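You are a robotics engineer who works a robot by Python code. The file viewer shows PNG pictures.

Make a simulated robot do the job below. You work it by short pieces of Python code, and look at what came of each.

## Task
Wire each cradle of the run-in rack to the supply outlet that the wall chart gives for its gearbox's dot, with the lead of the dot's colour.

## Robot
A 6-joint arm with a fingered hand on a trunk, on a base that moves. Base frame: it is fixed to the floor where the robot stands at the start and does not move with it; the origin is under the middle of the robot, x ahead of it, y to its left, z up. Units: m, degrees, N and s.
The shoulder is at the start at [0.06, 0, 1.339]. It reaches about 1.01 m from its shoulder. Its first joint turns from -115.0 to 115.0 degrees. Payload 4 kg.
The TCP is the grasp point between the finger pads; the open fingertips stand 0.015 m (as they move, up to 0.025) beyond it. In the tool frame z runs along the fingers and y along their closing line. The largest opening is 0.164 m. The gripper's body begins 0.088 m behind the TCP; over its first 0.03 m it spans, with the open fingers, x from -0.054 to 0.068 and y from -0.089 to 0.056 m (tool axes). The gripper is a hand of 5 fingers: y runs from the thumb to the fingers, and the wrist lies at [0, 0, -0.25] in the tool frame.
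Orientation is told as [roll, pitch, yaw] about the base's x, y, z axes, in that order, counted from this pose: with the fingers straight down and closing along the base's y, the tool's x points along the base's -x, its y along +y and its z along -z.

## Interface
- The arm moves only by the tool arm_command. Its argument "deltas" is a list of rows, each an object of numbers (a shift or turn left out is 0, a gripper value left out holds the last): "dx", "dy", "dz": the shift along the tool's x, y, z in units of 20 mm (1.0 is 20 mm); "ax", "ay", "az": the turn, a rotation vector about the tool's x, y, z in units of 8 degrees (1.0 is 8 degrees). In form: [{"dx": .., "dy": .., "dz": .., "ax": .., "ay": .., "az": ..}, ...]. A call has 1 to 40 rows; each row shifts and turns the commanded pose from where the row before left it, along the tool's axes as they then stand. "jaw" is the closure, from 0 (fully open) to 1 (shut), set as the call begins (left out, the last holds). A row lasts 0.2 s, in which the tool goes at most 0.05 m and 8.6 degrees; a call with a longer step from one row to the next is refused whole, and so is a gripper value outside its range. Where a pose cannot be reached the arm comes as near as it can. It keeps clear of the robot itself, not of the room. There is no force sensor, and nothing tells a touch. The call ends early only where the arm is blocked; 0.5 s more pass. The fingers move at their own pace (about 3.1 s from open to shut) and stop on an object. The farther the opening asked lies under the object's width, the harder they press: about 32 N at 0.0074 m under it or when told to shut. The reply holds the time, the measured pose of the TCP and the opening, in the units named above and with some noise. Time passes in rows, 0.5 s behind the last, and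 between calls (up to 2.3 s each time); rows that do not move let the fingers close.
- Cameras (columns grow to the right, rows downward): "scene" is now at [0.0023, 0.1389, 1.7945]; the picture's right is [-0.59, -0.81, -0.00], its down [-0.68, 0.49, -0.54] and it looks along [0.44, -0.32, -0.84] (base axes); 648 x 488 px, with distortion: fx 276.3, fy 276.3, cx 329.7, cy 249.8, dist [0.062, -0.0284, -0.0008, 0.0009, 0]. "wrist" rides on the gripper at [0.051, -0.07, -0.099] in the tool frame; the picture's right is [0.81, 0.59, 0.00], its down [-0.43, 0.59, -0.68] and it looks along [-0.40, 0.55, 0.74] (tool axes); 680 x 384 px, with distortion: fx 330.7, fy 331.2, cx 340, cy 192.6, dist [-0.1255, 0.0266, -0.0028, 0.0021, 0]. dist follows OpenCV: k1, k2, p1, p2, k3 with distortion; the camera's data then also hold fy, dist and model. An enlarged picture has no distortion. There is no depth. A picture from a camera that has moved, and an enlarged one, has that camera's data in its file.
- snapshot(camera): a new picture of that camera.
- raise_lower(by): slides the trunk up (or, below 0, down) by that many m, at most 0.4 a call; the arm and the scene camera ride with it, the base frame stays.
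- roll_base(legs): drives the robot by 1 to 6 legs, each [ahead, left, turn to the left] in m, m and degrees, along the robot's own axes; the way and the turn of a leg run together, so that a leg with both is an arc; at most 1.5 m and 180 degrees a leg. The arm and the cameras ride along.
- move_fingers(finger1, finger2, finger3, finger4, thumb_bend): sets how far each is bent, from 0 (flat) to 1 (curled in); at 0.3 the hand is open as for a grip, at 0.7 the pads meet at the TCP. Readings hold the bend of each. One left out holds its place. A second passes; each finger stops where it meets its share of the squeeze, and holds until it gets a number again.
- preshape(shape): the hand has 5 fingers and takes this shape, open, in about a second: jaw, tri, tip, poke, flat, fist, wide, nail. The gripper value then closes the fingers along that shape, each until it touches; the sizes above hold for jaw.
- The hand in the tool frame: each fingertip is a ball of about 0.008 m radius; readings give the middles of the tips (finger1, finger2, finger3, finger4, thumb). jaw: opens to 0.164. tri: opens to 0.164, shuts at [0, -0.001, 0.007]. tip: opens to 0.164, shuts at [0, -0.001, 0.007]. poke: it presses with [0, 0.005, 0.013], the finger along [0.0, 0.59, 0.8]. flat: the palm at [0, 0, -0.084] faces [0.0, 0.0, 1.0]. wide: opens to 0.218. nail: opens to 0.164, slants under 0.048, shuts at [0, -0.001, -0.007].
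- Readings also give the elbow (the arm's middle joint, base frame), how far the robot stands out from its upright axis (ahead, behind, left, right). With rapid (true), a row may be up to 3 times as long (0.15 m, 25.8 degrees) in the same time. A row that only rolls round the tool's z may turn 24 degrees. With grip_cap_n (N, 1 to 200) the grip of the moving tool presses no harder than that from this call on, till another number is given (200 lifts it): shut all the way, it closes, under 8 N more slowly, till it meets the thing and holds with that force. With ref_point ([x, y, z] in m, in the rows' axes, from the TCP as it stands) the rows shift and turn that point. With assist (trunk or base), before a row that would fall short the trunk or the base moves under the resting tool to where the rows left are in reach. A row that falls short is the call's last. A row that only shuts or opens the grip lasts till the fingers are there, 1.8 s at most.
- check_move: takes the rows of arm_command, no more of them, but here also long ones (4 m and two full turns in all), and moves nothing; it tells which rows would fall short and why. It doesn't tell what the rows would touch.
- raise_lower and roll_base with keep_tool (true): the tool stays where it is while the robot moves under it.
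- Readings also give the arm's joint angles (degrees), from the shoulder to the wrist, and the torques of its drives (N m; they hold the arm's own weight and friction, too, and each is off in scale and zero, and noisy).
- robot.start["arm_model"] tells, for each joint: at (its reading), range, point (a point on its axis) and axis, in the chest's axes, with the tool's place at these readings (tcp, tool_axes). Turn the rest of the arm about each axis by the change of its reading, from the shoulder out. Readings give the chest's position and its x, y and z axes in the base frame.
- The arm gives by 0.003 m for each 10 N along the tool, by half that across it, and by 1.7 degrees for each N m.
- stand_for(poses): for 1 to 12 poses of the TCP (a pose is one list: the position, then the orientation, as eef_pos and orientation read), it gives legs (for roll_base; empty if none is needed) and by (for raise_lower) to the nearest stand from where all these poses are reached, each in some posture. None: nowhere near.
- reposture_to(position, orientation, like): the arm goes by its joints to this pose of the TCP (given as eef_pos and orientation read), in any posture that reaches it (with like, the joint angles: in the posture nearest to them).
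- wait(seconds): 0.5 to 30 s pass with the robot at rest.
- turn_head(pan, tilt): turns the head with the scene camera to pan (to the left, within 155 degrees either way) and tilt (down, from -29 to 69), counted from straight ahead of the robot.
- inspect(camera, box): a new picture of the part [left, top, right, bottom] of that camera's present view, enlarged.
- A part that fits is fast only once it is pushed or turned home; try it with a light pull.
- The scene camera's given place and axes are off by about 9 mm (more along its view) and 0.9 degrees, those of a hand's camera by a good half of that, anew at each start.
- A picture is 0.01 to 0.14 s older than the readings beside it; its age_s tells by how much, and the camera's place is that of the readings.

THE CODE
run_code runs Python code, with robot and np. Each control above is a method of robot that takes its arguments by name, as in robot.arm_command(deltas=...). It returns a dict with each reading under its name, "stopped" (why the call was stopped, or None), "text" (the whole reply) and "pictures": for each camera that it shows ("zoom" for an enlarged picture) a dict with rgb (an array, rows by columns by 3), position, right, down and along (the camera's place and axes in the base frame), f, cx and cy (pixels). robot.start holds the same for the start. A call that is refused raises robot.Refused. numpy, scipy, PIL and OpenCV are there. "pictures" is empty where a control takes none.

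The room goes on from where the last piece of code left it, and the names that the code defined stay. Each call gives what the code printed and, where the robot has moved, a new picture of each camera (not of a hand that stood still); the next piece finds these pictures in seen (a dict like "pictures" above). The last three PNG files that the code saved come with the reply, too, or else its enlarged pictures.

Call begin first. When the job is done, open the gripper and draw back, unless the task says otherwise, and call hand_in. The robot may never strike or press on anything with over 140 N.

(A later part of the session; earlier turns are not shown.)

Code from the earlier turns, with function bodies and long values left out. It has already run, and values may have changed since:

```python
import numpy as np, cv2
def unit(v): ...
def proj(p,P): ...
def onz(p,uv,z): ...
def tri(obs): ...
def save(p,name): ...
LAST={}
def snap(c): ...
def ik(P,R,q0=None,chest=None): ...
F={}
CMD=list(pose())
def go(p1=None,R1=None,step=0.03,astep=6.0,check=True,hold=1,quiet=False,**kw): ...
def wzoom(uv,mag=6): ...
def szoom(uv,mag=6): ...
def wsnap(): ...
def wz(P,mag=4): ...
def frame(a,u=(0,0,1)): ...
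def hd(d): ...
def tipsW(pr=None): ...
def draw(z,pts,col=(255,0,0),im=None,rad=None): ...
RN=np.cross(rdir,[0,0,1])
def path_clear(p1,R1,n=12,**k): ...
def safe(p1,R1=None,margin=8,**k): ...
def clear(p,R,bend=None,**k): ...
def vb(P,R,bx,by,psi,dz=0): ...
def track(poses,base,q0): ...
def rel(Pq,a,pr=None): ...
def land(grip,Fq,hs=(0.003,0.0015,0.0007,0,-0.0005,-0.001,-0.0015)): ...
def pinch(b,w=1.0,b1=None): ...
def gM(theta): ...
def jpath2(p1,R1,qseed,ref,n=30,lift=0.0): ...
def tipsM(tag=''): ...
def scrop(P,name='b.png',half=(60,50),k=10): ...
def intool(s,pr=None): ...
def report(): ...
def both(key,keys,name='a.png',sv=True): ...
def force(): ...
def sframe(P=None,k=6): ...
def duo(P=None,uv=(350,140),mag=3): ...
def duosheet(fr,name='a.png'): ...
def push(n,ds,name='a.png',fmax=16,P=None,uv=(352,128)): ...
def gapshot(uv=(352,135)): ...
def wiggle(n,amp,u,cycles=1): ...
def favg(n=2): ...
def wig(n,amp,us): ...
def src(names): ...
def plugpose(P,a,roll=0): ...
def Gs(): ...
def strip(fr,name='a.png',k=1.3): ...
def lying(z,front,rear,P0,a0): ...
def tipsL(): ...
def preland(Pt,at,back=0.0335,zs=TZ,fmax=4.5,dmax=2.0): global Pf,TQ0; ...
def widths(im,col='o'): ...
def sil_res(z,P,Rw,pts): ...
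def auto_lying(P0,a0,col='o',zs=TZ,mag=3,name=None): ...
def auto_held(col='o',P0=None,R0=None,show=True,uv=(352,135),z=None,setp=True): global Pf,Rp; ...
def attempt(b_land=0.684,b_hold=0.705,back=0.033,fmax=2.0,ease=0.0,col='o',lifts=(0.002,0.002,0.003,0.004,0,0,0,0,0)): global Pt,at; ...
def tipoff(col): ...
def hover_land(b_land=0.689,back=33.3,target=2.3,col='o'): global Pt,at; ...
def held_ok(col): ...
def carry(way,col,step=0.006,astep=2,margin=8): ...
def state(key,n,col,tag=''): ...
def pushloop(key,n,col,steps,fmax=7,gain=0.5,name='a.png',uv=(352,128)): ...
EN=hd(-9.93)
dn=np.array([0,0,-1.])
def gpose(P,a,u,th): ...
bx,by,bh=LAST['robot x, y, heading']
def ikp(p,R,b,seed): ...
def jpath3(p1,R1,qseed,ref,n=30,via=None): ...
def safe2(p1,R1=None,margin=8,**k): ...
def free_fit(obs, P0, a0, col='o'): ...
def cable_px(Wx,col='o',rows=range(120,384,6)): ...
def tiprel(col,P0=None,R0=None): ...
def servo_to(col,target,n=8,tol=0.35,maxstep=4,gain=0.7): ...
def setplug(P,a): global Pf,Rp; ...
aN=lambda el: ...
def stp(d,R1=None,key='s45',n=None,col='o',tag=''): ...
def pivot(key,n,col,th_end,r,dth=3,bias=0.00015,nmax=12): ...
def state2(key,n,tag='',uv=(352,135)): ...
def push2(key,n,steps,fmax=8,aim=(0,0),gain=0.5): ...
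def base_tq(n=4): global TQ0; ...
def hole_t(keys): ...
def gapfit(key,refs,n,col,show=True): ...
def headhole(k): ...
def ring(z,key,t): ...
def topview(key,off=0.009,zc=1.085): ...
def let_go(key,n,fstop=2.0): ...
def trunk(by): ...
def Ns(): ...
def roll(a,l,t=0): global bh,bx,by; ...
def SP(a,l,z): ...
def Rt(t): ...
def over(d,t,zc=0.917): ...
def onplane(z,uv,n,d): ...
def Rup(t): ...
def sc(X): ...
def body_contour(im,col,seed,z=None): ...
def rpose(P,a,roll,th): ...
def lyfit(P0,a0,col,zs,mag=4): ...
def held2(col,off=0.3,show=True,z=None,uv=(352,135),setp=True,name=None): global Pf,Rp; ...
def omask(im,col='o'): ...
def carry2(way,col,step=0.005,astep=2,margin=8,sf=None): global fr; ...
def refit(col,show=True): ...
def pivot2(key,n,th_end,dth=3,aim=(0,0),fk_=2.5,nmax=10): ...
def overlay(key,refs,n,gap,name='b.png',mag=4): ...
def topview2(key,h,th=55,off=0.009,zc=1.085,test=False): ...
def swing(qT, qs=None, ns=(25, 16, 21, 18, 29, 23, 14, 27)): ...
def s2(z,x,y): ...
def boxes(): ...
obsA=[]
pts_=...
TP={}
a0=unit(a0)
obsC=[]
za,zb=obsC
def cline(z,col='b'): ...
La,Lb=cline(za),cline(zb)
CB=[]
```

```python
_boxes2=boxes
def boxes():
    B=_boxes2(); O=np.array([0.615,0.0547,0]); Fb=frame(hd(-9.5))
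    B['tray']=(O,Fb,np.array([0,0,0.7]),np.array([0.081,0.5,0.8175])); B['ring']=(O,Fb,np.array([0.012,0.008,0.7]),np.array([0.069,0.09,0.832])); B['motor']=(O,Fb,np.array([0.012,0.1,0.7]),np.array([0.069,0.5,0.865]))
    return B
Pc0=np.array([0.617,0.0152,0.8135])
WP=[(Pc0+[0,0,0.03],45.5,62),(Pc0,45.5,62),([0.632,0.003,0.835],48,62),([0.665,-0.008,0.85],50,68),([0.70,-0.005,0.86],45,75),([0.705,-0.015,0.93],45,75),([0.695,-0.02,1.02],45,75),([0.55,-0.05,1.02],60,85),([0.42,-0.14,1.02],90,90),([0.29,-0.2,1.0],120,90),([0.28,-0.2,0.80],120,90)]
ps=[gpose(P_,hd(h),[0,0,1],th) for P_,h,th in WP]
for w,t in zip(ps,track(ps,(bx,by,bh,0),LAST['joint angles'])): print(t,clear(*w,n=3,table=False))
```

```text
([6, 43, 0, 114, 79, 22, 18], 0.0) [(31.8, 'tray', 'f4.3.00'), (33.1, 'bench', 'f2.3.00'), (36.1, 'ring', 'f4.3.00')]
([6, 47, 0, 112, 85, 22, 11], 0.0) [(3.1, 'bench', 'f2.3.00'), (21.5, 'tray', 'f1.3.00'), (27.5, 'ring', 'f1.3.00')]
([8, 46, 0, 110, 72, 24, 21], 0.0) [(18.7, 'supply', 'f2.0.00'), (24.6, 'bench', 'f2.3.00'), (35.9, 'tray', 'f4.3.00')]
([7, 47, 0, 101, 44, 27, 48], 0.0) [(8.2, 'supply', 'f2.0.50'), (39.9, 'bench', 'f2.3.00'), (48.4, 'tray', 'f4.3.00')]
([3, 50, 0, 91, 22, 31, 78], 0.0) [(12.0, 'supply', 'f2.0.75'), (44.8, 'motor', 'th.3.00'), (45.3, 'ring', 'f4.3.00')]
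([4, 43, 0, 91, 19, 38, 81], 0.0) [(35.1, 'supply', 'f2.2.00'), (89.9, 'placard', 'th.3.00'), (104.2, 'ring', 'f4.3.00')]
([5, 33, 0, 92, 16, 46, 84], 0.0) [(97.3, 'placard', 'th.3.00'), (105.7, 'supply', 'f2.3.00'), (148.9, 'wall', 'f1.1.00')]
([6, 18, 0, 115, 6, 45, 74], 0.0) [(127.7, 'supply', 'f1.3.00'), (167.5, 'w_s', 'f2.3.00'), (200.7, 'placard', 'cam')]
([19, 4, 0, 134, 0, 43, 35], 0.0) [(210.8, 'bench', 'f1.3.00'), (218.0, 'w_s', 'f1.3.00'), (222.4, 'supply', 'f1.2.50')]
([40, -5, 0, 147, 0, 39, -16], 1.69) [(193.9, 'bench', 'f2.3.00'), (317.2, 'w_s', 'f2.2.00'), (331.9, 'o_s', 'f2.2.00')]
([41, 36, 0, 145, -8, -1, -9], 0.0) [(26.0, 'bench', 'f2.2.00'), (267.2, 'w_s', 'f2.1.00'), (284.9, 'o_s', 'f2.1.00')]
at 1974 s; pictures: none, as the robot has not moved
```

```python
print(dn,RN, robot.start['arm_model'] if False else '')
Pd=np.array([0.335,-0.207,0.60])
def seqfor(uh,ur,key):
    L=[gpose(Pd+hd(uh)*0.04,dn,hd(uh),38),gpose(Pd,dn,hd(uh),38)]
    for s_ in np.linspace(0,1,5): L.append(gpose(Pd-EN*0.04+[0,0,0.33*s_],dn,hd(uh),38))
    for s_ in np.linspace(0.2,1,5): L.append(gpose((Pd-EN*0.04+[0,0,0.33])*(1-s_)+s_*(F[key]+[0,0,0.08]),dn,hd(uh+(ur-uh)*s_),38))
    for th in (45,32,18): L.append(gpose(F[key]+[0,0,0.03],dn,hd(ur),th))
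    return L
import time; t0=time.time()
for b_ in ((-0.04,0.25,0.3,-0.06),(-0.03,0.12,0.3,-0.06),(-0.03,0.12,0.3,-0.14),(-0.05,0.05,0.3,-0.1)):
  for uh,ur in ((160,175),(175,190)):
    for key in ('rL','rR'):
        L=seqfor(uh,ur,key); q,e=ik(*vb(*L[0],*b_),np.array([50,70,0,110,50,-40,-60.])); T=track(L,b_,q)
        print(b_,uh,ur,key,'maxerr',max(t[1] for t in T),'min|q6|',min(abs(t[0][5]) for t in T),T[1][0],T[6][0],T[-3][0],T[-1][0])
print(time.time()-t0)
```

```text
[ 0.  0. -1.] [ 0.9866 -0.1632  0.    ] 
(-0.04, 0.25, 0.3, -0.06) 160 175 rL maxerr 15.09 min|q6| 30 [68, 74, 0, 99, -56, -34, -26] [73, 22, 0, 126, -102, -30, 22] [55, 91, 0, 12, -137, -51, 75] [50, 86, 0, 12, -164, -58, 94]
(-0.04, 0.25, 0.3, -0.06) 160 175 rR maxerr 35.98 min|q6| 30 [68, 74, 0, 99, -56, -34, -26] [73, 22, 0, 126, -102, -30, 22] [60, 92, 0, 12, -133, -38, 69] [56, 88, 0, 12, -164, -44, 88]
(-0.04, 0.25, 0.3, -0.06) 175 190 rL maxerr 18.07 min|q6| 35 [71, 76, 0, 92, -82, -35, -17] [76, 26, 0, 119, -116, -40, 21] [56, 91, 0, 12, -133, -56, 62] [51, 87, 0, 12, -163, -59, 80]
(-0.04, 0.25, 0.3, -0.06) 175 190 rR maxerr 39.08 min|q6| 35 [71, 76, 0, 92, -82, -35, -17] [76, 26, 0, 119, -116, -40, 21] [61, 91, 0, 12, -131, -44, 56] [57, 88, 0, 12, -162, -46, 73]
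(-0.03, 0.12, 0.3, -0.06) 160 175 rL maxerr 1.7 min|q6| 24 [61, 73, 0, 117, -34, -46, -45] [67, 8, 0, 147, -84, -27, 7] [50, 60, 0, 69, -114, -33, 47] [45, 70, 0, 42, -164, -55, 97]
(-0.03, 0.12, 0.3, -0.06) 160 175 rR maxerr 13.53 min|q6| 26 [61, 73, 0, 117, -34, -46, -45] [67, 8, 0, 147, -84, -27, 7] [58, 90, 0, 12, -136, -54, 73] [53, 86, 0, 12, -164, -59, 92]
(-0.03, 0.12, 0.3, -0.06) 175 190 rL maxerr 0.0 min|q6| 34 [66, 73, 0, 113, -55, -41, -43] [72, 12, 0, 141, -103, -35, 9] [52, 67, 0, 56, -123, -48, 46] [45, 77, 0, 28, -164, -66, 83]
(-0.03, 0.12, 0.3, -0.06) 175 190 rR maxerr 16.65 min|q6| 35 [66, 73, 0, 113, -55, -41, -43] [72, 12, 0, 141, -103, -35, 9] [59, 91, 0, 12, -133, -59, 60] [53, 86, 0, 12, -163, -61, 77]
(-0.03, 0.12, 0.3, -0.14) 160 175 rL maxerr 2.55 min|q6| 27 [61, 59, 0, 128, -36, -43, -42] [67, -6, 0, 146, -113, -29, 40] [50, 53, 0, 71, -122, -36, 57] [45, 64, 0, 41, -164, -61, 98]
(-0.03, 0.12, 0.3, -0.14) 160 175 rR maxerr 13.63 min|q6| 27 [61, 59, 0, 128, -36, -43, -42] [67, -6, 0, 146, -113, -29, 40] [58, 84, 0, 12, -139, -59, 78] [53, 80, 0, 12, -164, -65, 93]
(-0.03, 0.12, 0.3, -0.14) 175 190 rL maxerr 0.39 min|q6| 35 [66, 59, 0, 123, -58, -39, -38] [72, -1, 0, 140, -120, -41, 30] [52, 60, 0, 58, -127, -52, 52] [46, 72, 0, 26, -164, -72, 85]
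(-0.03, 0.12, 0.3, -0.14) 175 190 rR maxerr 16.7 min|q6| 35 [66, 59, 0, 123, -58, -39, -38] [72, -1, 0, 140, -120, -41, 30] [60, 85, 0, 12, -135, -64, 64] [53, 81, 0, 12, -163, -67, 79]
(-0.05, 0.05, 0.3, -0.1) 160 175 rL maxerr 9.93 min|q6| 20 [50, 67, 0, 129, -23, -52, -46] [57, -3, 0, 147, -117, -26, 49] [44, 51, 0, 81, -110, -28, 46] [40, 59, 0, 57, -164, -50, 101]
(-0.05, 0.05, 0.3, -0.1) 160 175 rR maxerr 9.93 min|q6| 22 [50, 67, 0, 129, -23, -52, -46] [57, -3, 0, 147, -117, -26, 49] [54, 68, 0, 49, -128, -43, 62] [49, 82, 0, 14, -164, -67, 96]
(-0.05, 0.05, 0.3, -0.1) 175 190 rL maxerr 3.93 min|q6| 31 [56, 66, 0, 125, -42, -46, -48] [63, 0, 0, 147, -112, -35, 27] [47, 56, 0, 71, -119, -43, 44] [40, 62, 0, 49, -164, -58, 86]
(-0.05, 0.05, 0.3, -0.1) 175 190 rR maxerr 8.6 min|q6| 33 [56, 66, 0, 125, -42, -46, -48] [63, 0, 0, 147, -112, -35, 27] [56, 87, 0, 12, -135, -66, 65] [49, 83, 0, 12, -164, -70, 82]
12.744072437286377
at 1974 s; pictures: none, as the robot has not moved
```

```python
b1=(-0.04,0.25,0.3,-0.05)
WP=[(Pc0+[0,0,0.03],45.5,72),(Pc0,45.5,72),([0.632,0.005,0.835],45,72),([0.665,0.0,0.85],45,80),([0.70,0.0,0.86],40,85),([0.705,-0.015,0.93],40,85),([0.695,-0.02,1.02],45,85),([0.55,-0.05,1.02],70,90),([0.42,-0.14,1.02],100,90),([0.29,-0.2,1.0],128,90),([0.28,-0.2,0.80],128,90)]
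ps=[gpose(P_,hd(h),[0,0,1],th) for P_,h,th in WP]
for w,t in zip(ps,track(ps,b1,[25,45,0,110,50,30,20])): print(t,clear(*w,n=3,table=False))
safe(*gpose([0.56,-0.16,1.03],hd(45),[0,0,1],80),step=0.025,astep=4)
roll(-0.054,0.273); trunk(-0.05); print(LAST['joint angles'])
```

```text
([29, 51, 0, 83, 26, 44, 52], 0.0) [(30.2, 'motor', 'th.3.00'), (31.8, 'ring', 'f1.3.00'), (32.2, 'tray', 'f4.3.00')]
([29, 54, 0, 82, 27, 42, 50], 0.0) [(3.5, 'bench', 'f2.3.00'), (18.3, 'tray', 'f1.3.00'), (18.5, 'ring', 'th.3.00')]
([29, 54, 0, 78, 25, 45, 53], 0.0) [(25.0, 'bench', 'f2.3.00'), (27.4, 'supply', 'f2.0.25'), (31.8, 'motor', 'th.3.00')]
([25, 58, 0, 66, 12, 53, 67], 0.0) [(24.8, 'supply', 'f2.0.50'), (28.5, 'motor', 'th.3.00'), (40.4, 'bench', 'f2.3.00')]
([22, 65, 0, 51, 5, 61, 80], 0.0) [(21.6, 'supply', 'f2.1.00'), (37.9, 'motor', 'th.3.00'), (40.4, 'ring', 'f4.3.00')]
([23, 62, 0, 46, 5, 69, 80], 0.0) [(37.0, 'supply', 'f2.2.00'), (85.8, 'placard', 'th.3.00'), (96.8, 'motor', 'th.3.00')]
([24, 56, 0, 44, 5, 78, 74], 0.0) [(92.5, 'placard', 'th.3.00'), (106.0, 'supply', 'f2.3.00'), (139.1, 'wall', 'cam')]
([30, 34, 0, 82, 0, 64, 44], 0.0) [(127.5, 'supply', 'f2.3.00'), (168.2, 'w_s', 'f2.3.00'), (196.4, 'placard', 'cam')]
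([45, 26, 0, 94, 0, 60, 0], 0.0) [(210.8, 'bench', 'f1.3.00'), (220.4, 'w_s', 'f2.3.00'), (224.8, 'supply', 'f2.2.00')]
([60, 23, 0, 102, 0, 55, -44], 0.0) [(194.1, 'bench', 'f2.3.00'), (317.8, 'w_s', 'f2.2.00'), (333.7, 'o_s', 'f2.2.00')]
([60, 44, 0, 104, 0, 32, -44], 0.0) [(28.1, 'bench', 'f2.2.00'), (268.1, 'w_s', 'f2.1.00'), (287.7, 'o_s', 'f2.1.00')]
t 1976.4 err mm [ 1.8 -1.1 -1.4] deg [0.55 0.98 0.25] q [20.8, 20.1, 0.0, 110.3, 12.8, 47.3, 70.0] chest [0.0147, -0.0204, 1.198]
None
-0.0436 0.2481 0.2 [0.5063, 0.1088, 1.0359]
None [0.5062, 0.1093, 0.986] [0.1672, 0.1922, 1.4668] [-0.0405, 0.2475, 1.147] [0.619, 0.345, 0.319, 0.32]
[20.8, 20.1, 0.0, 110.3, 12.8, 47.2, 70.0]
at 1982 s; pictures: scene, wrist
```

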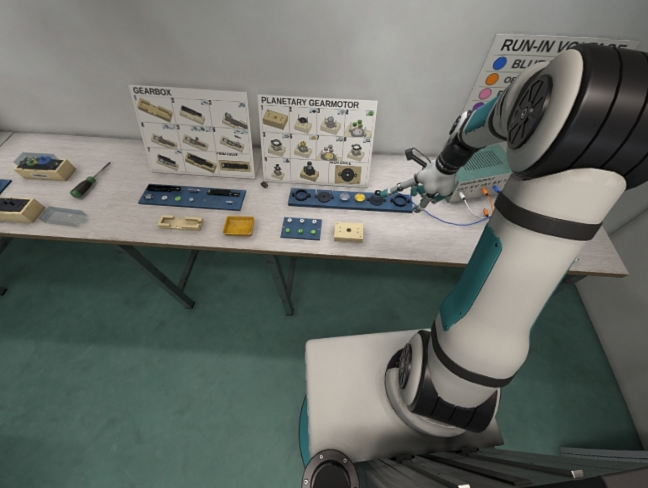

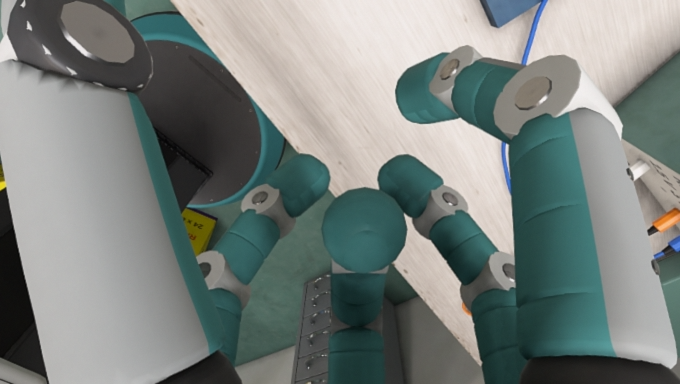

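```python
TH=65
print(clear(*gpose(Pc0,hd(45.5),[0,0,1],TH),n=5))
safe(*gpose(Pc0+[0,0,0.08],hd(45.5),[0,0,1],TH),step=0.02,astep=4)
safe(*gpose(Pc0+[0,0,0.025],hd(45.5),[0,0,1],TH),step=0.01,astep=3,hold=3)
pinch(0.665); go(hold=2,quiet=True); go(hold=2,quiet=True); print(tipsL().round(1))
z=wz(Pc0+hd(45)*0.015,2.5); im=draw(z,CB); im=draw(z,[TP['corner_f'],TP['corner_b'],TP['knot']],(0,255,0),im); im=draw(z,[tipsW()[[1,3]].mean(0)*[1,1,0]+[0,0,Pc0[2]]],(255,255,0),im)
save(cv2.resize(im,None,fx=2,fy=2,interpolation=cv2.INTER_CUBIC),'a.png')
```

```text
[(3.2, 'bench', 'f2.3.00'), (3.2, 'table', 'f2.3.00'), (20.4, 'tray', 'f1.3.00'), (26.8, 'ring', 'f1.3.00'), (28.5, 'motor', 'th.3.00')]
t 1984.3 err mm [-0.2 -0.6 -0.3] deg [-0.07 -0.   -0.08] q [30.9, 45.3, 0.0, 86.2, 33.7, 47.2, 44.9] chest [-0.0385, 0.2481, 1.1483]
t 1986.2 err mm [0.2 0.5 1.5] deg [-0.07 -0.   -0.08] q [30.6, 50.8, 0.0, 85.4, 36.4, 43.3, 41.4] chest [-0.0385, 0.2481, 1.1483]
[[ -0.6 -15.7  -1.3]
 [ -1.4  15.   -1.4]]
at 1990 s; pictures: scene, wrist, a.png
```

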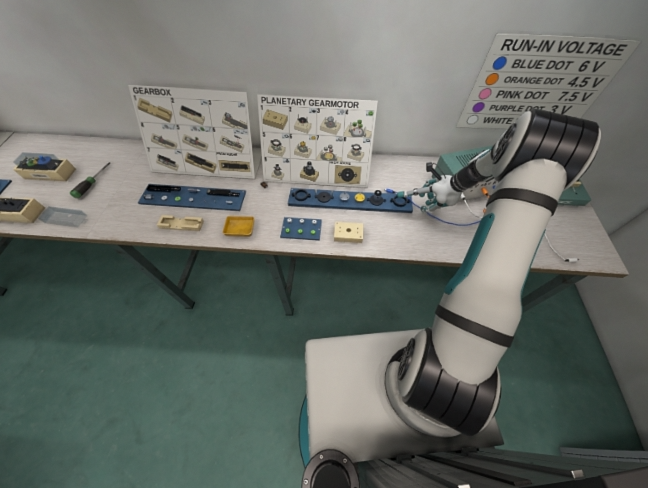

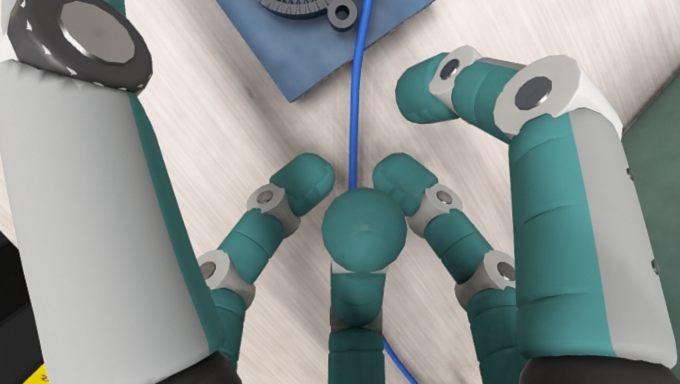

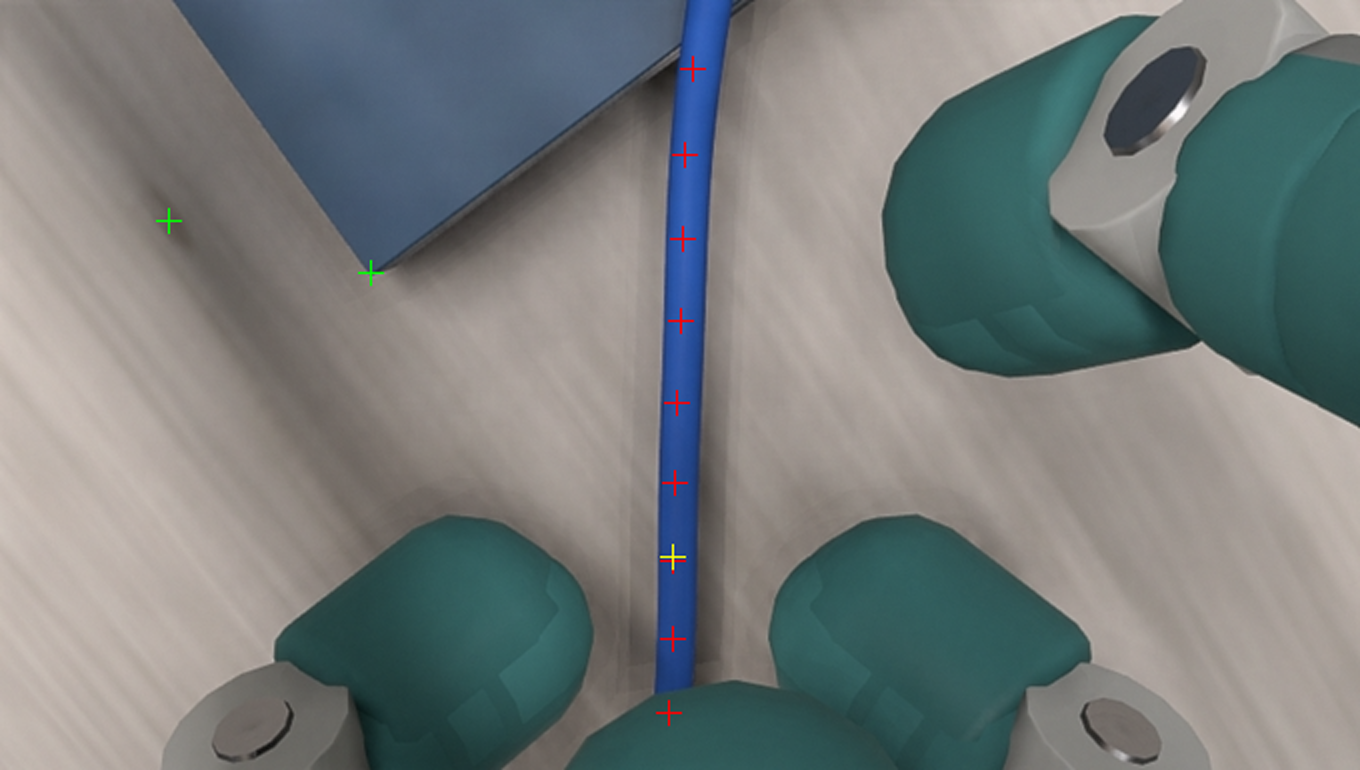

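```python
for tgt in (0.820,0.8145,0.8130,0.8130):
    T=tipsW()[[1,3]].mean(0); d=np.array([Pc0[0],Pc0[1]-0.0003,tgt])-T
    safe(CMD[0]+d*[0.7,0.7,1],step=0.003,hold=3,margin=0,quiet=True); go(hold=1,quiet=True); print(tipsW()[[1,3]].round(4).tolist(),tipsL().round(1).tolist())
fr=[wzoom((352,150),3)['rgb'][:,140:540]]
pinch(0.68,0); fr.append(wzoom((352,150),3)['rgb'][:,140:540]); print(tipsL().round(1).tolist())
pinch(0.712,0.5); fr.append(wzoom((352,150),3)['rgb'][:,140:540]); print(tipsL().round(1).tolist())
strip(fr,k=1.1)
```

```text
[[0.6281, 0.0035, 0.819], [0.6057, 0.0245, 0.8192]] [[-0.6, -15.7, -1.3], [-1.4, 15.0, -1.4]]
[[0.6283, 0.004, 0.8154], [0.6059, 0.025, 0.8156]] [[-0.6, -15.7, -1.3], [-1.4, 15.0, -1.4]]
[[0.6275, 0.0046, 0.8129], [0.605, 0.0256, 0.8131]] [[-0.6, -15.7, -1.3], [-1.4, 15.0, -1.4]]
[[0.6273, 0.0046, 0.8127], [0.6049, 0.0257, 0.8129]] [[-0.6, -15.7, -1.3], [-1.4, 15.0, -1.4]]
[[-0.8, -11.8, -0.6], [0.3, 11.9, -0.8]]
[[-0.1, -7.6, 1.2], [0.7, 9.4, 0.4]]
at 1999 s; pictures: scene, wrist, a.png
```

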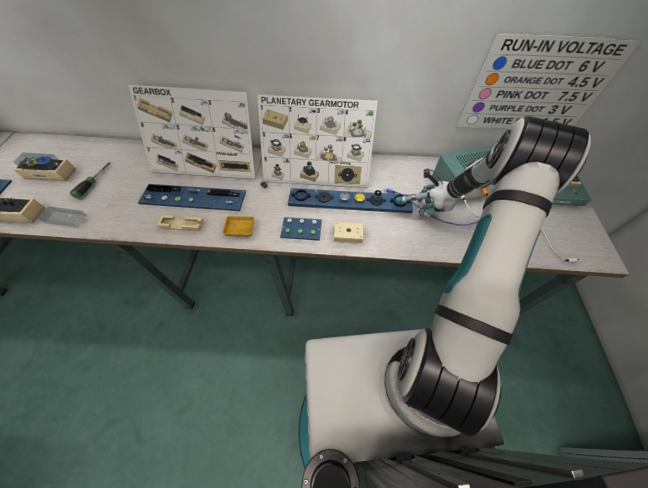

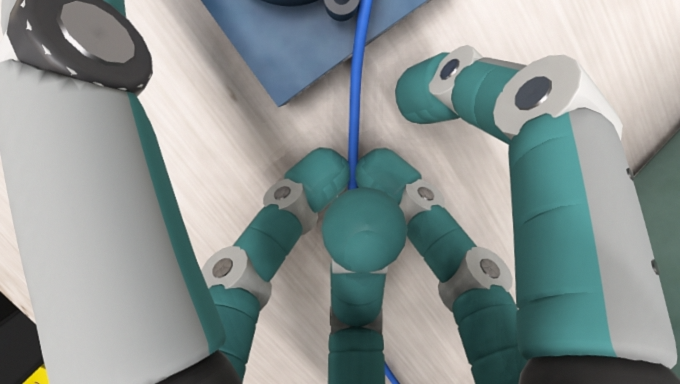

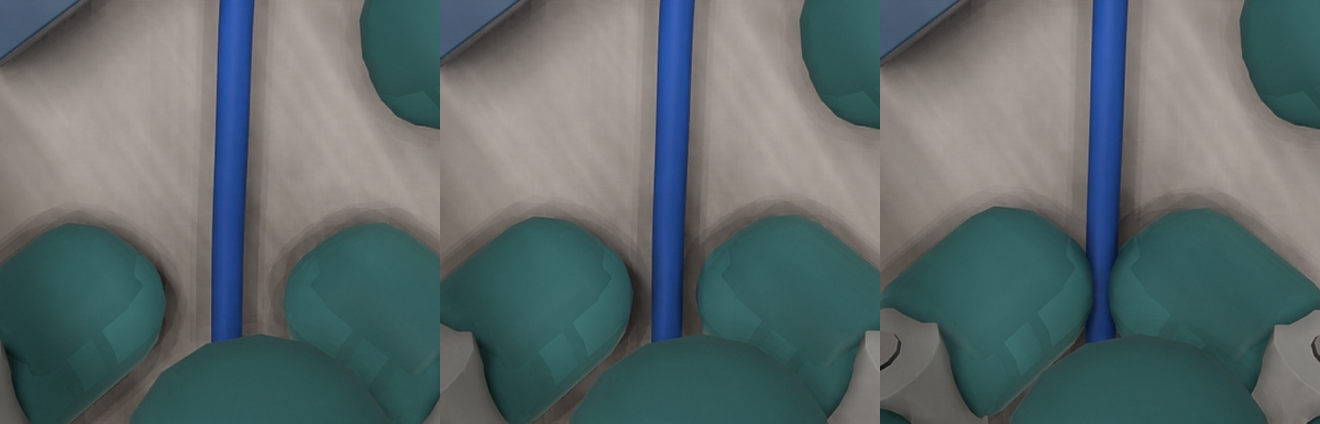

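```python
def hz2(P,mag=4,w=560,h=400):
    S=snap('scene'); s=szoom(proj(S,np.array(P,float)),mag); im=s['rgb']; y0=(im.shape[0]-h)//2; x0=(im.shape[1]-w)//2
    return im[y0:y0+h,x0:x0+w]
def lead(WP,watch,step=0.004,astep=2,margin=8,sf=None,mag=4):
    fa=[];fb=[]
    for P_,h,th in WP:
        (sf or safe)(*gpose(P_,hd(h),[0,0,1],th),step=step,astep=astep,hold=1,margin=margin,quiet=True)
        fa.append(cv2.resize(snap('wrist')['rgb'][:300,130:550],(560,400))); fb.append(hz2(watch if watch is not None else np.array(P_)-[0,0,0.06],mag)); print(np.round(P_,3),tipsL().round(1).tolist(),LAST['joint angles'])
    save(np.vstack([np.hstack(fa[-3:]),np.hstack(fb[-3:])]),'a.png')
lead([([0.624,0.0115,0.832],45.5,65),([0.645,0.003,0.845],45,70),([0.675,-0.002,0.855],45,78)],[0.68,0.07,0.82],margin=2)
```

```text
[0.624 0.012 0.832] [[-0.1, -7.6, 1.2], [0.7, 9.4, 0.4]] [30.7, 52.6, 0.0, 83.1, 36.1, 43.7, 41.7]
[0.645 0.003 0.845] [[-0.1, -7.6, 1.2], [0.7, 9.4, 0.4]] [28.7, 54.1, 0.0, 76.5, 27.0, 46.3, 52.5]
[ 0.675 -0.002  0.855] [[-0.1, -7.6, 1.2], [0.7, 9.4, 0.4]] [25.1, 58.5, 0.0, 64.7, 14.2, 53.1, 66.3]
at 2005 s; pictures: scene, wrist, a.png
```

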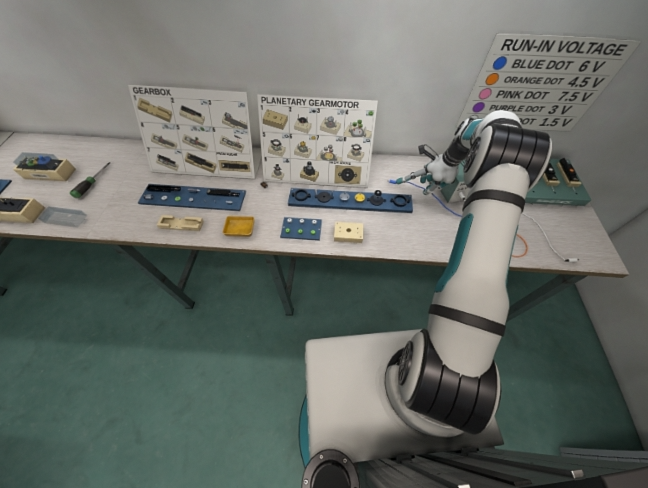

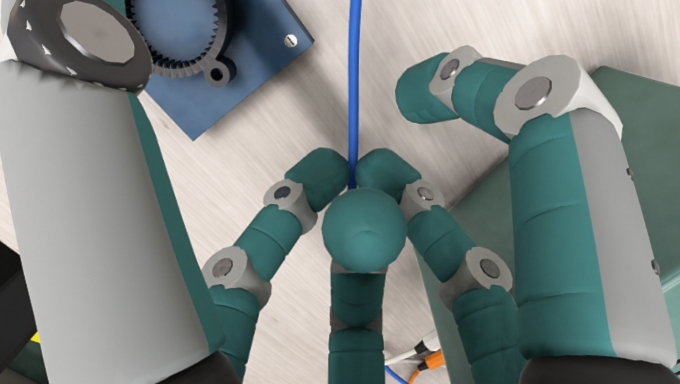

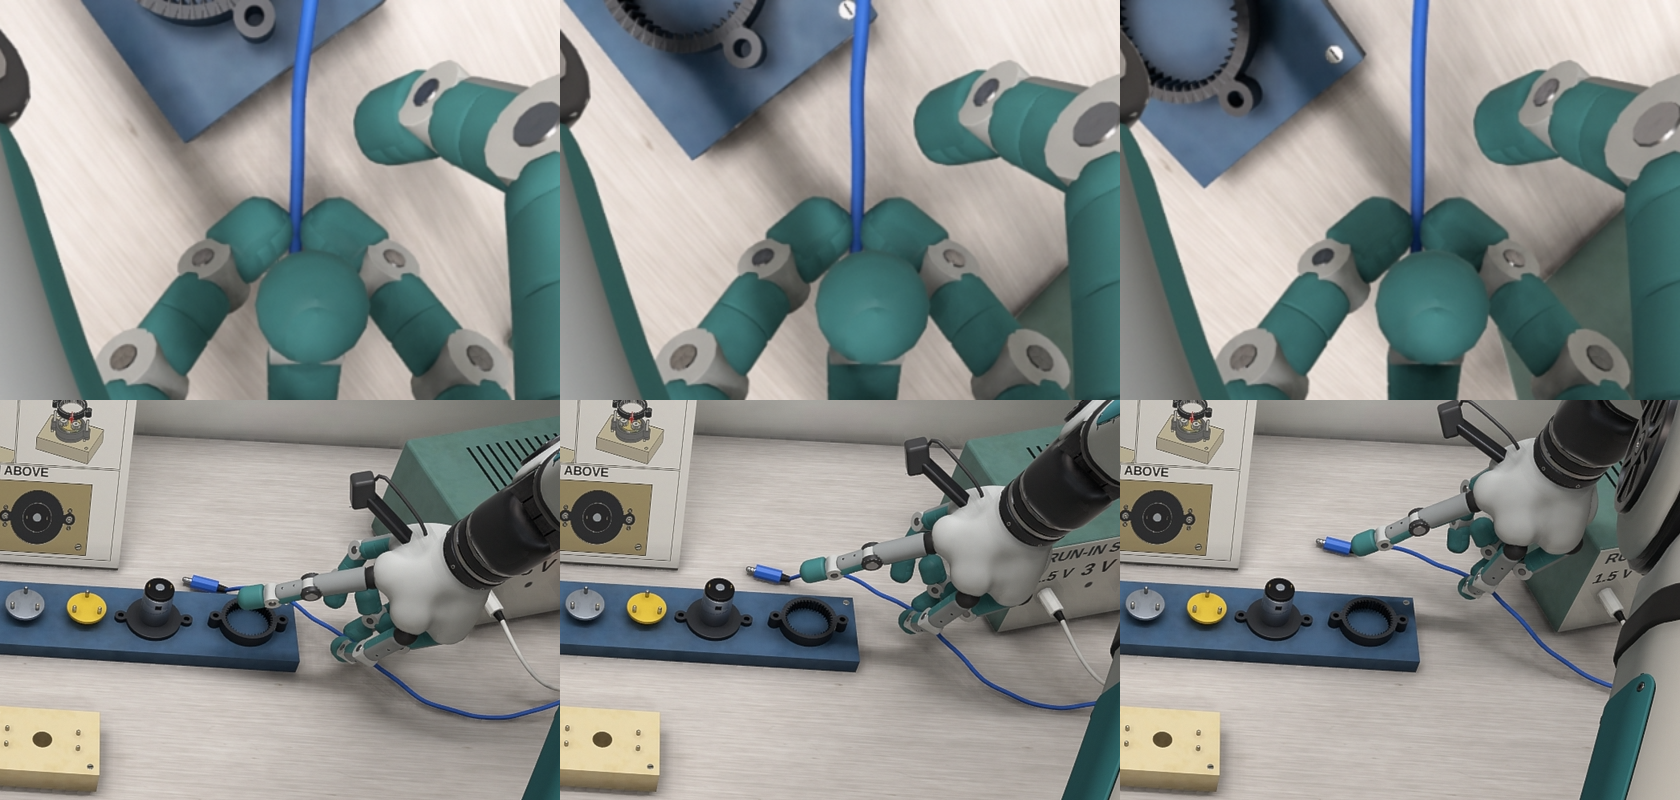

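```python
lead([([0.685,-0.008,0.90],38,85),([0.68,-0.02,0.96],35,88),([0.66,-0.035,1.01],35,90)],[0.69,0.03,0.88],step=0.005,mag=3.2)
```

```text
[ 0.685 -0.008  0.9  ] [[-0.1, -7.6, 1.2], [0.7, 9.4, 0.4]] [22.8, 58.4, 0.0, 57.3, 5.1, 61.8, 81.4]
[ 0.68 -0.02  0.96] [[-0.1, -7.6, 1.2], [0.7, 9.4, 0.4]] [22.9, 55.4, 0.0, 54.0, 2.1, 69.2, 86.0]
[ 0.66  -0.035  1.01 ] [[-0.1, -7.6, 1.2], [0.7, 9.4, 0.4]] [23.9, 51.3, 0.0, 53.9, 0.0, 74.6, 85.6]
at 2014 s; pictures: scene, wrist, a.png
```

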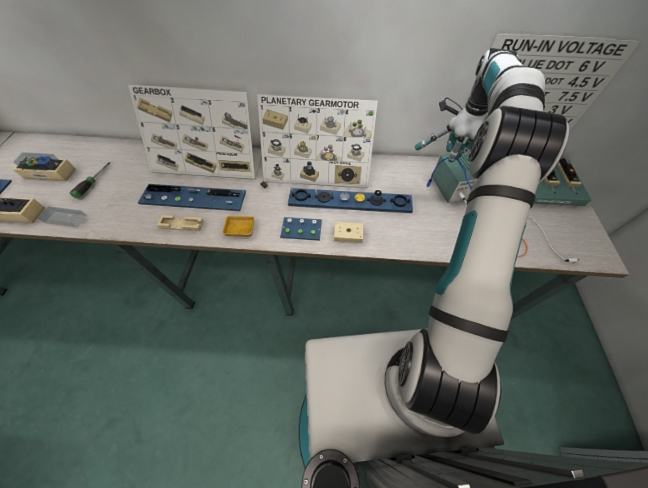

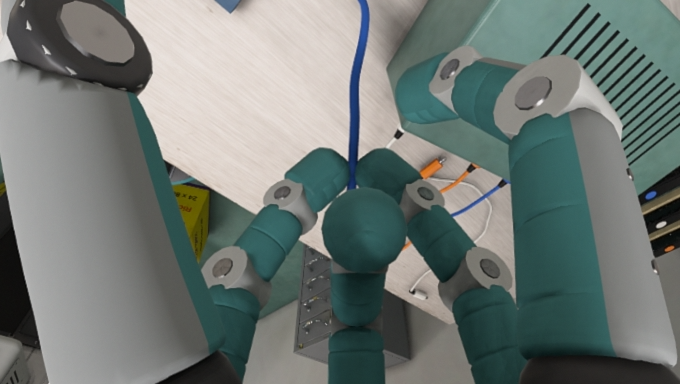

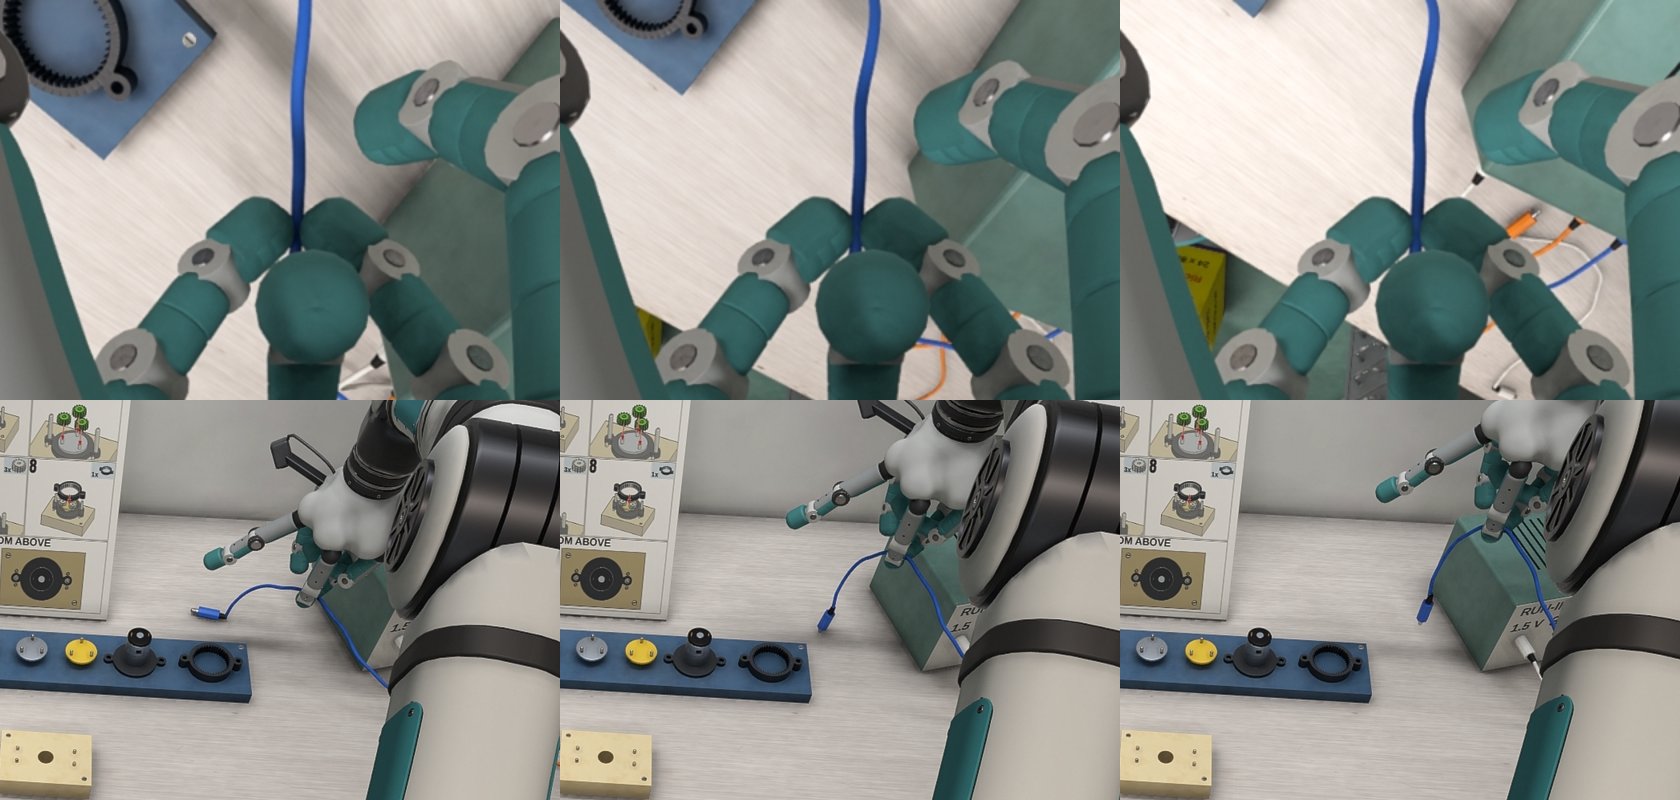

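```python
E_b=np.array([0.339,-0.207,0.801])
WP=[([0.58,-0.06,1.02],60,90),([0.48,-0.13,1.02],110,90),([0.38,-0.19,1.0],155,90),(E_b-EN*0.02+[0,0,0.13],168,95),(E_b-EN*0.025+[0,0,0.04],168,100),(E_b-EN*0.03+[0,0,-0.015],168,105)]
ps=[gpose(P_,hd(h),[0,0,1],th) for P_,h,th in WP]
for w,t in zip(ps,track(ps,(bx,by,bh,0),LAST['joint angles'])): print(t,clear(*w,n=2,table=False))
lead(WP[:4],None,step=0.006,astep=2.5,mag=2.5,sf=safe2)
```

```text
([29, 39, 0, 74, 0, 67, 55], 0.0) [(110.5, 'supply', 'f1.3.00'), (163.1, 'w_s', 'f2.3.00')]
([40, 31, 0, 86, 0, 62, -6], 0.0) [(180.6, 'supply', 'f1.3.00'), (187.9, 'w_s', 'f2.3.00')]
([51, 28, 0, 94, 0, 58, -62], 0.0) [(190.8, 'bench', 'f1.3.00'), (255.5, 'w_s', 'f2.2.25')]
([59, 29, 0, 105, 6, 43, -87], 0.0) [(123.4, 'bench', 'f2.3.00'), (283.2, 'w_s', 'f2.1.75')]
([61, 38, 0, 108, 16, 29, -99], 0.0) [(39.2, 'bench', 'f2.3.00'), (268.3, 'w_s', 'f2.1.00')]
([64, 44, 0, 109, 35, 21, -120], 0.0) [(21.7, 'bench', 'f2.2.25'), (274.2, 'w_s', 'f3.0.50')]
[ 0.58 -0.06  1.02] [[-0.1, -7.6, 1.2], [0.7, 9.4, 0.4]] [28.8, 38.6, 0.0, 74.1, 0.2, 67.2, 55.7]
[ 0.48 -0.13  1.02] [[-0.1, -7.6, 1.2], [0.7, 9.4, 0.4]] [39.7, 31.2, 0.0, 85.9, 0.4, 63.0, -5.2]
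[ 0.38 -0.19  1.  ] [[-0.1, -7.6, 1.2], [0.7, 9.4, 0.4]] [51.0, 28.2, 0.0, 94.1, 0.0, 57.8, -61.2]
[ 0.319 -0.204  0.931] [[-0.1, -7.6, 1.2], [0.7, 9.4, 0.4]] [58.7, 28.9, 0.0, 104.8, 5.5, 43.3, -86.1]
at 2036 s; pictures: scene, wrist, a.png
```

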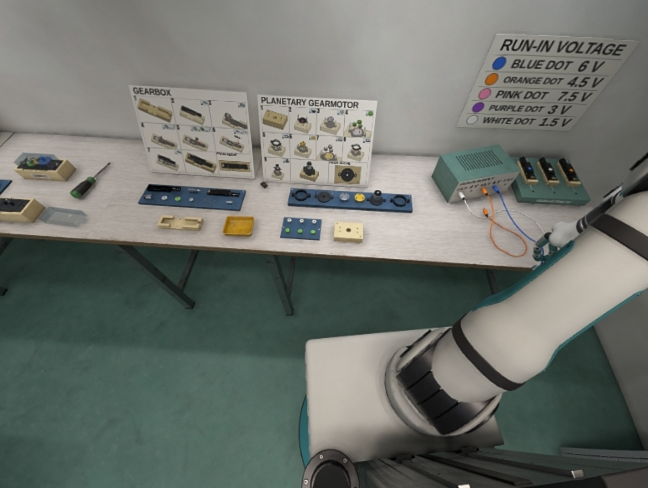

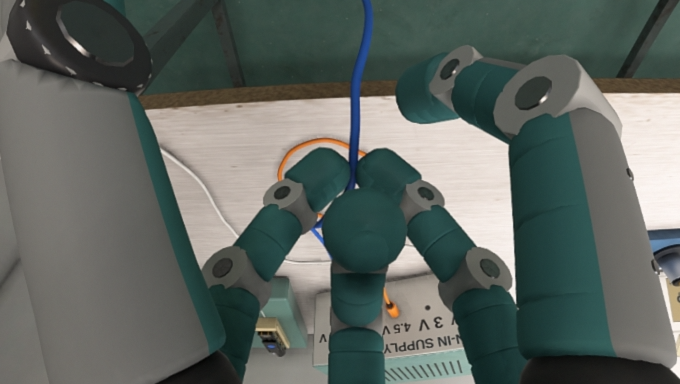

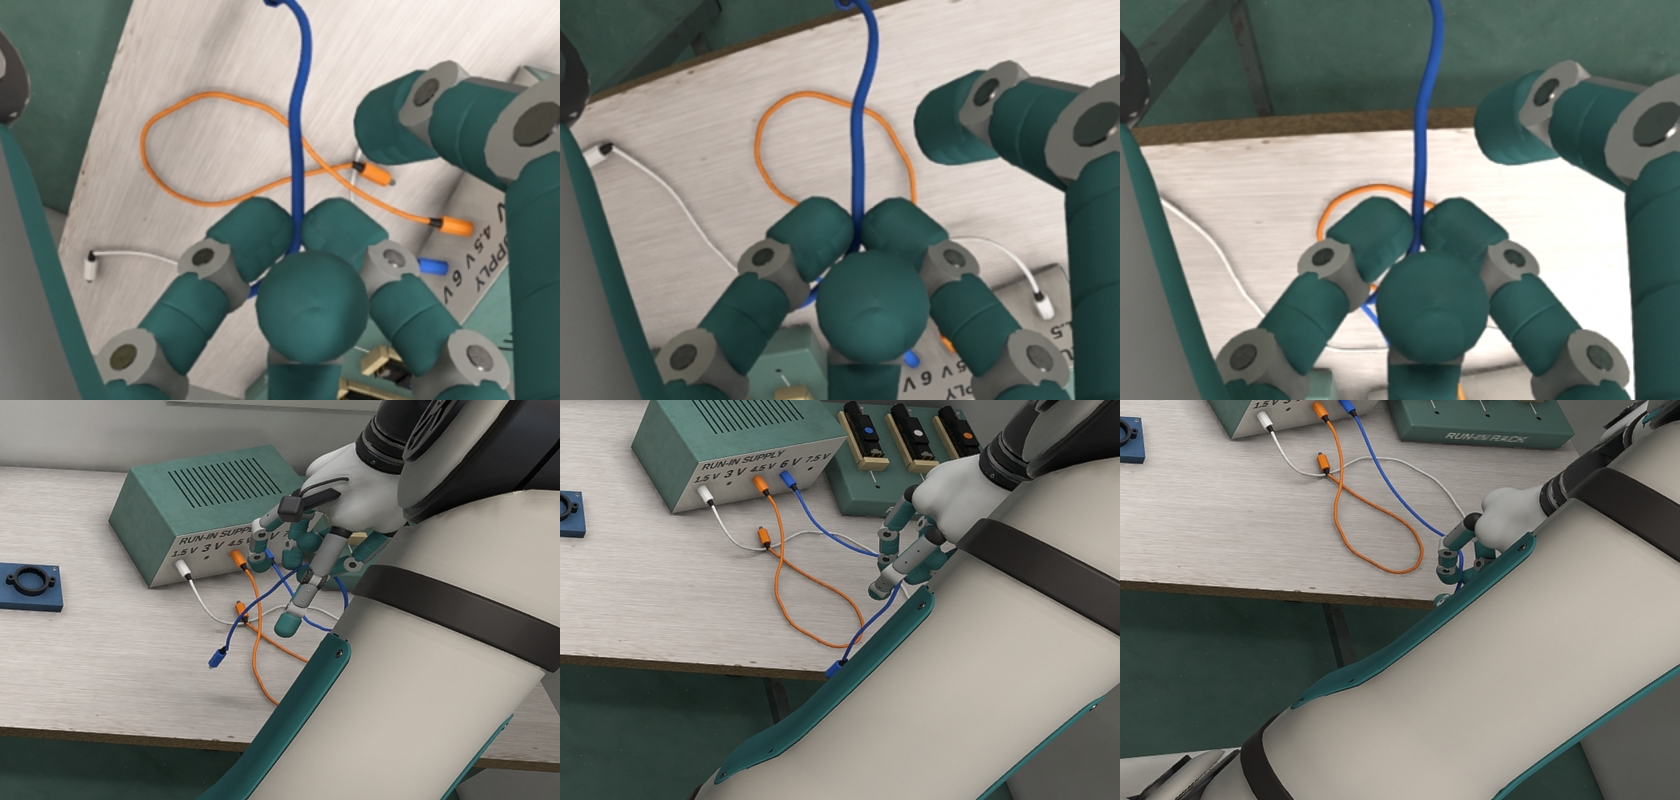

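```python
E_b=np.array([0.333,-0.242,0.801])
lead([(E_b-EN*0.025+[0,0,0.04],168,100),(E_b-EN*0.028+[0,0,-0.018],168,105)],None,step=0.006,astep=2.5,mag=2.5,sf=safe2)
pinch(0.62,2.0)
safe2(CMD[0]-EN*0.02+[0,0,0.03],step=0.01,hold=1)
save(wsnap(),'b.png')
```

```text
[ 0.308 -0.238  0.841] [[-0.1, -7.6, 1.2], [0.7, 9.4, 0.4]] [63.4, 40.2, 0.0, 102.7, 15.4, 31.7, -99.7]
[ 0.305 -0.237  0.783] [[-0.1, -7.6, 1.2], [0.7, 9.4, 0.4]] [65.4, 46.7, 0.0, 103.5, 30.5, 24.1, -115.9]
t 2051.6 err mm [-0.6  1.2 -1.9] deg [ 0.53  0.15 -0.55] q [67.2, 41.8, 0.0, 106.9, 29.1, 25.8, -116.1] chest [-0.0414, 0.2478, 1.1475]
at 2052 s; pictures: scene, wrist, a.png, b.png
```

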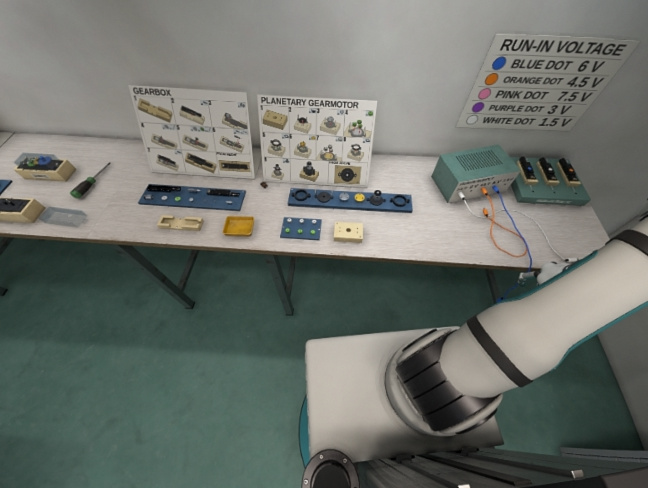

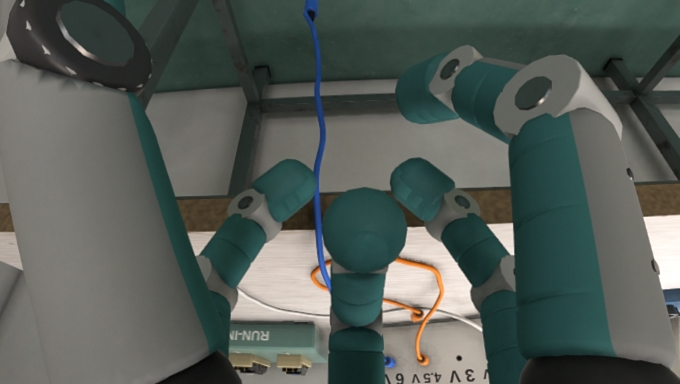

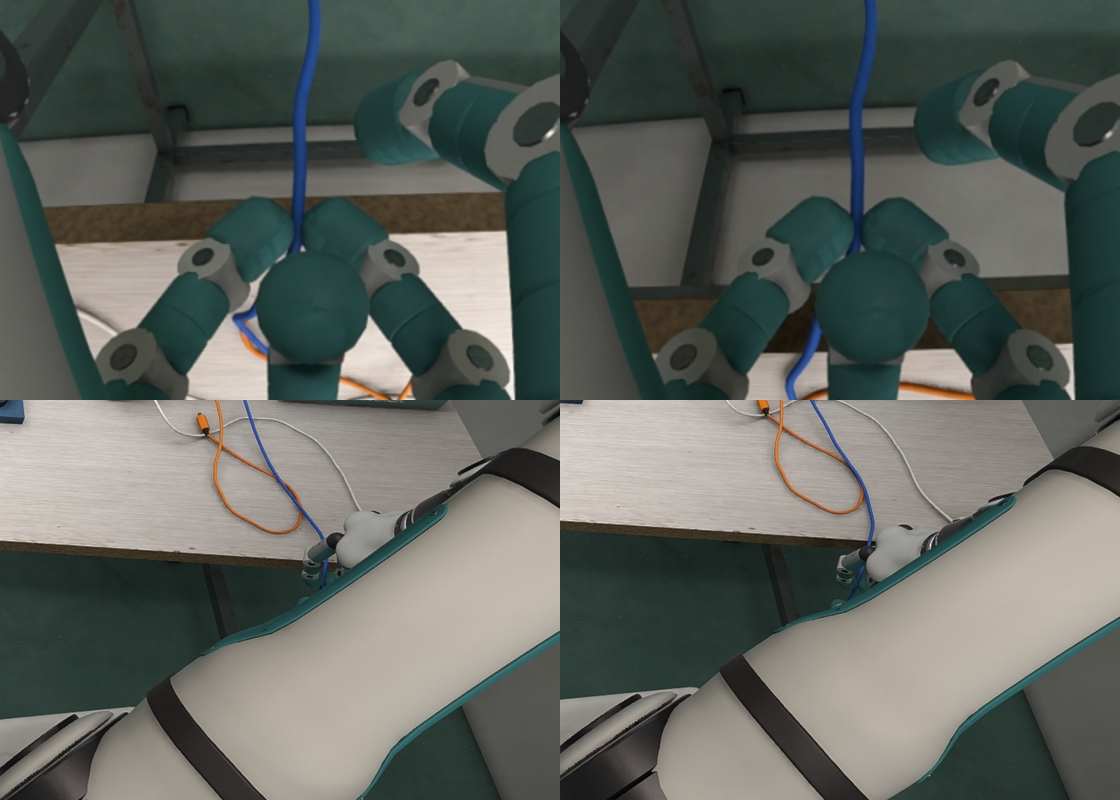

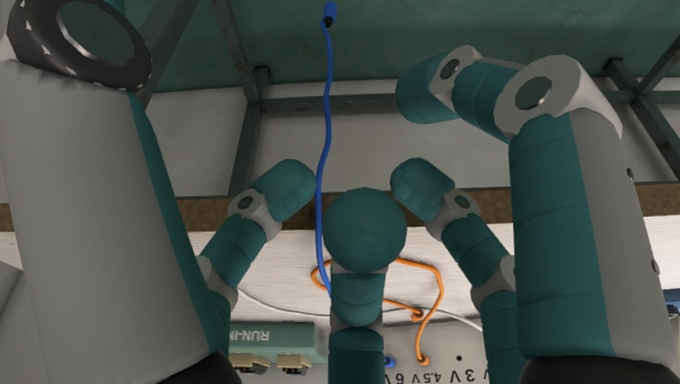

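```python
safe2(*gpose([0.25,-0.17,0.90],hd(122),[0,0,1],90),step=0.02,astep=4)
p,R=gpose([0.25,-0.17,0.86],dn,hd(122),38); qT,e=ik(p,R,np.array([58,40,0,140,0,-40,-36.])); print(qT,e)
swing(qT)
for P_ in ([0.26,-0.17,0.66],[0.30,-0.22,0.60],[0.325,-0.24,0.59]):
    w=gpose(P_,dn,hd(128),38); print(ikp(*w,(bx,by,bh,0),LAST['joint angles']),clear(*w,n=2,table=False))
```

```text
t 2058.0 err mm [-1.4 -0.8 -1.5] deg [ 0.17  0.15 -0.5 ] q [61.5, 26.3, 0.0, 114.9, 0.1, 39.0, -38.9] chest [-0.0413, 0.2482, 1.1475]
[ 62.9  26.4   0.  140.8  -6.8 -25.3 -33.5] 0.0
[ 61.4  26.4   0.  114.6   0.   39.  -39.2] [ 61.4  26.4   0.  140.8   0.  -25.3 -33.5] (88.9, 'bench', 'f2.3.00')
[61.3, 26.2, 0.0, 141.1, 0.2, -25.3, -33.2] [-0.8  0.8 -0.5] [ 0.2 -0.1 -0.2]
([64, 64, 0, 122, -11, -45, -38], 0.0) [(76.6, 'bench', 'f2.1.00'), (330.8, 'w_s', 'f2.1.00')]
([62, 74, 0, 106, -10, -38, -36], 0.0) [(64.1, 'bench', 'palm'), (320.0, 'supply', 'f2.1.00')]
([60, 77, 0, 100, -9, -34, -35], 0.0) [(56.4, 'bench', 'wrist'), (300.3, 'supply', 'f2.1.00')]
at 2065 s; pictures: scene, wrist
```

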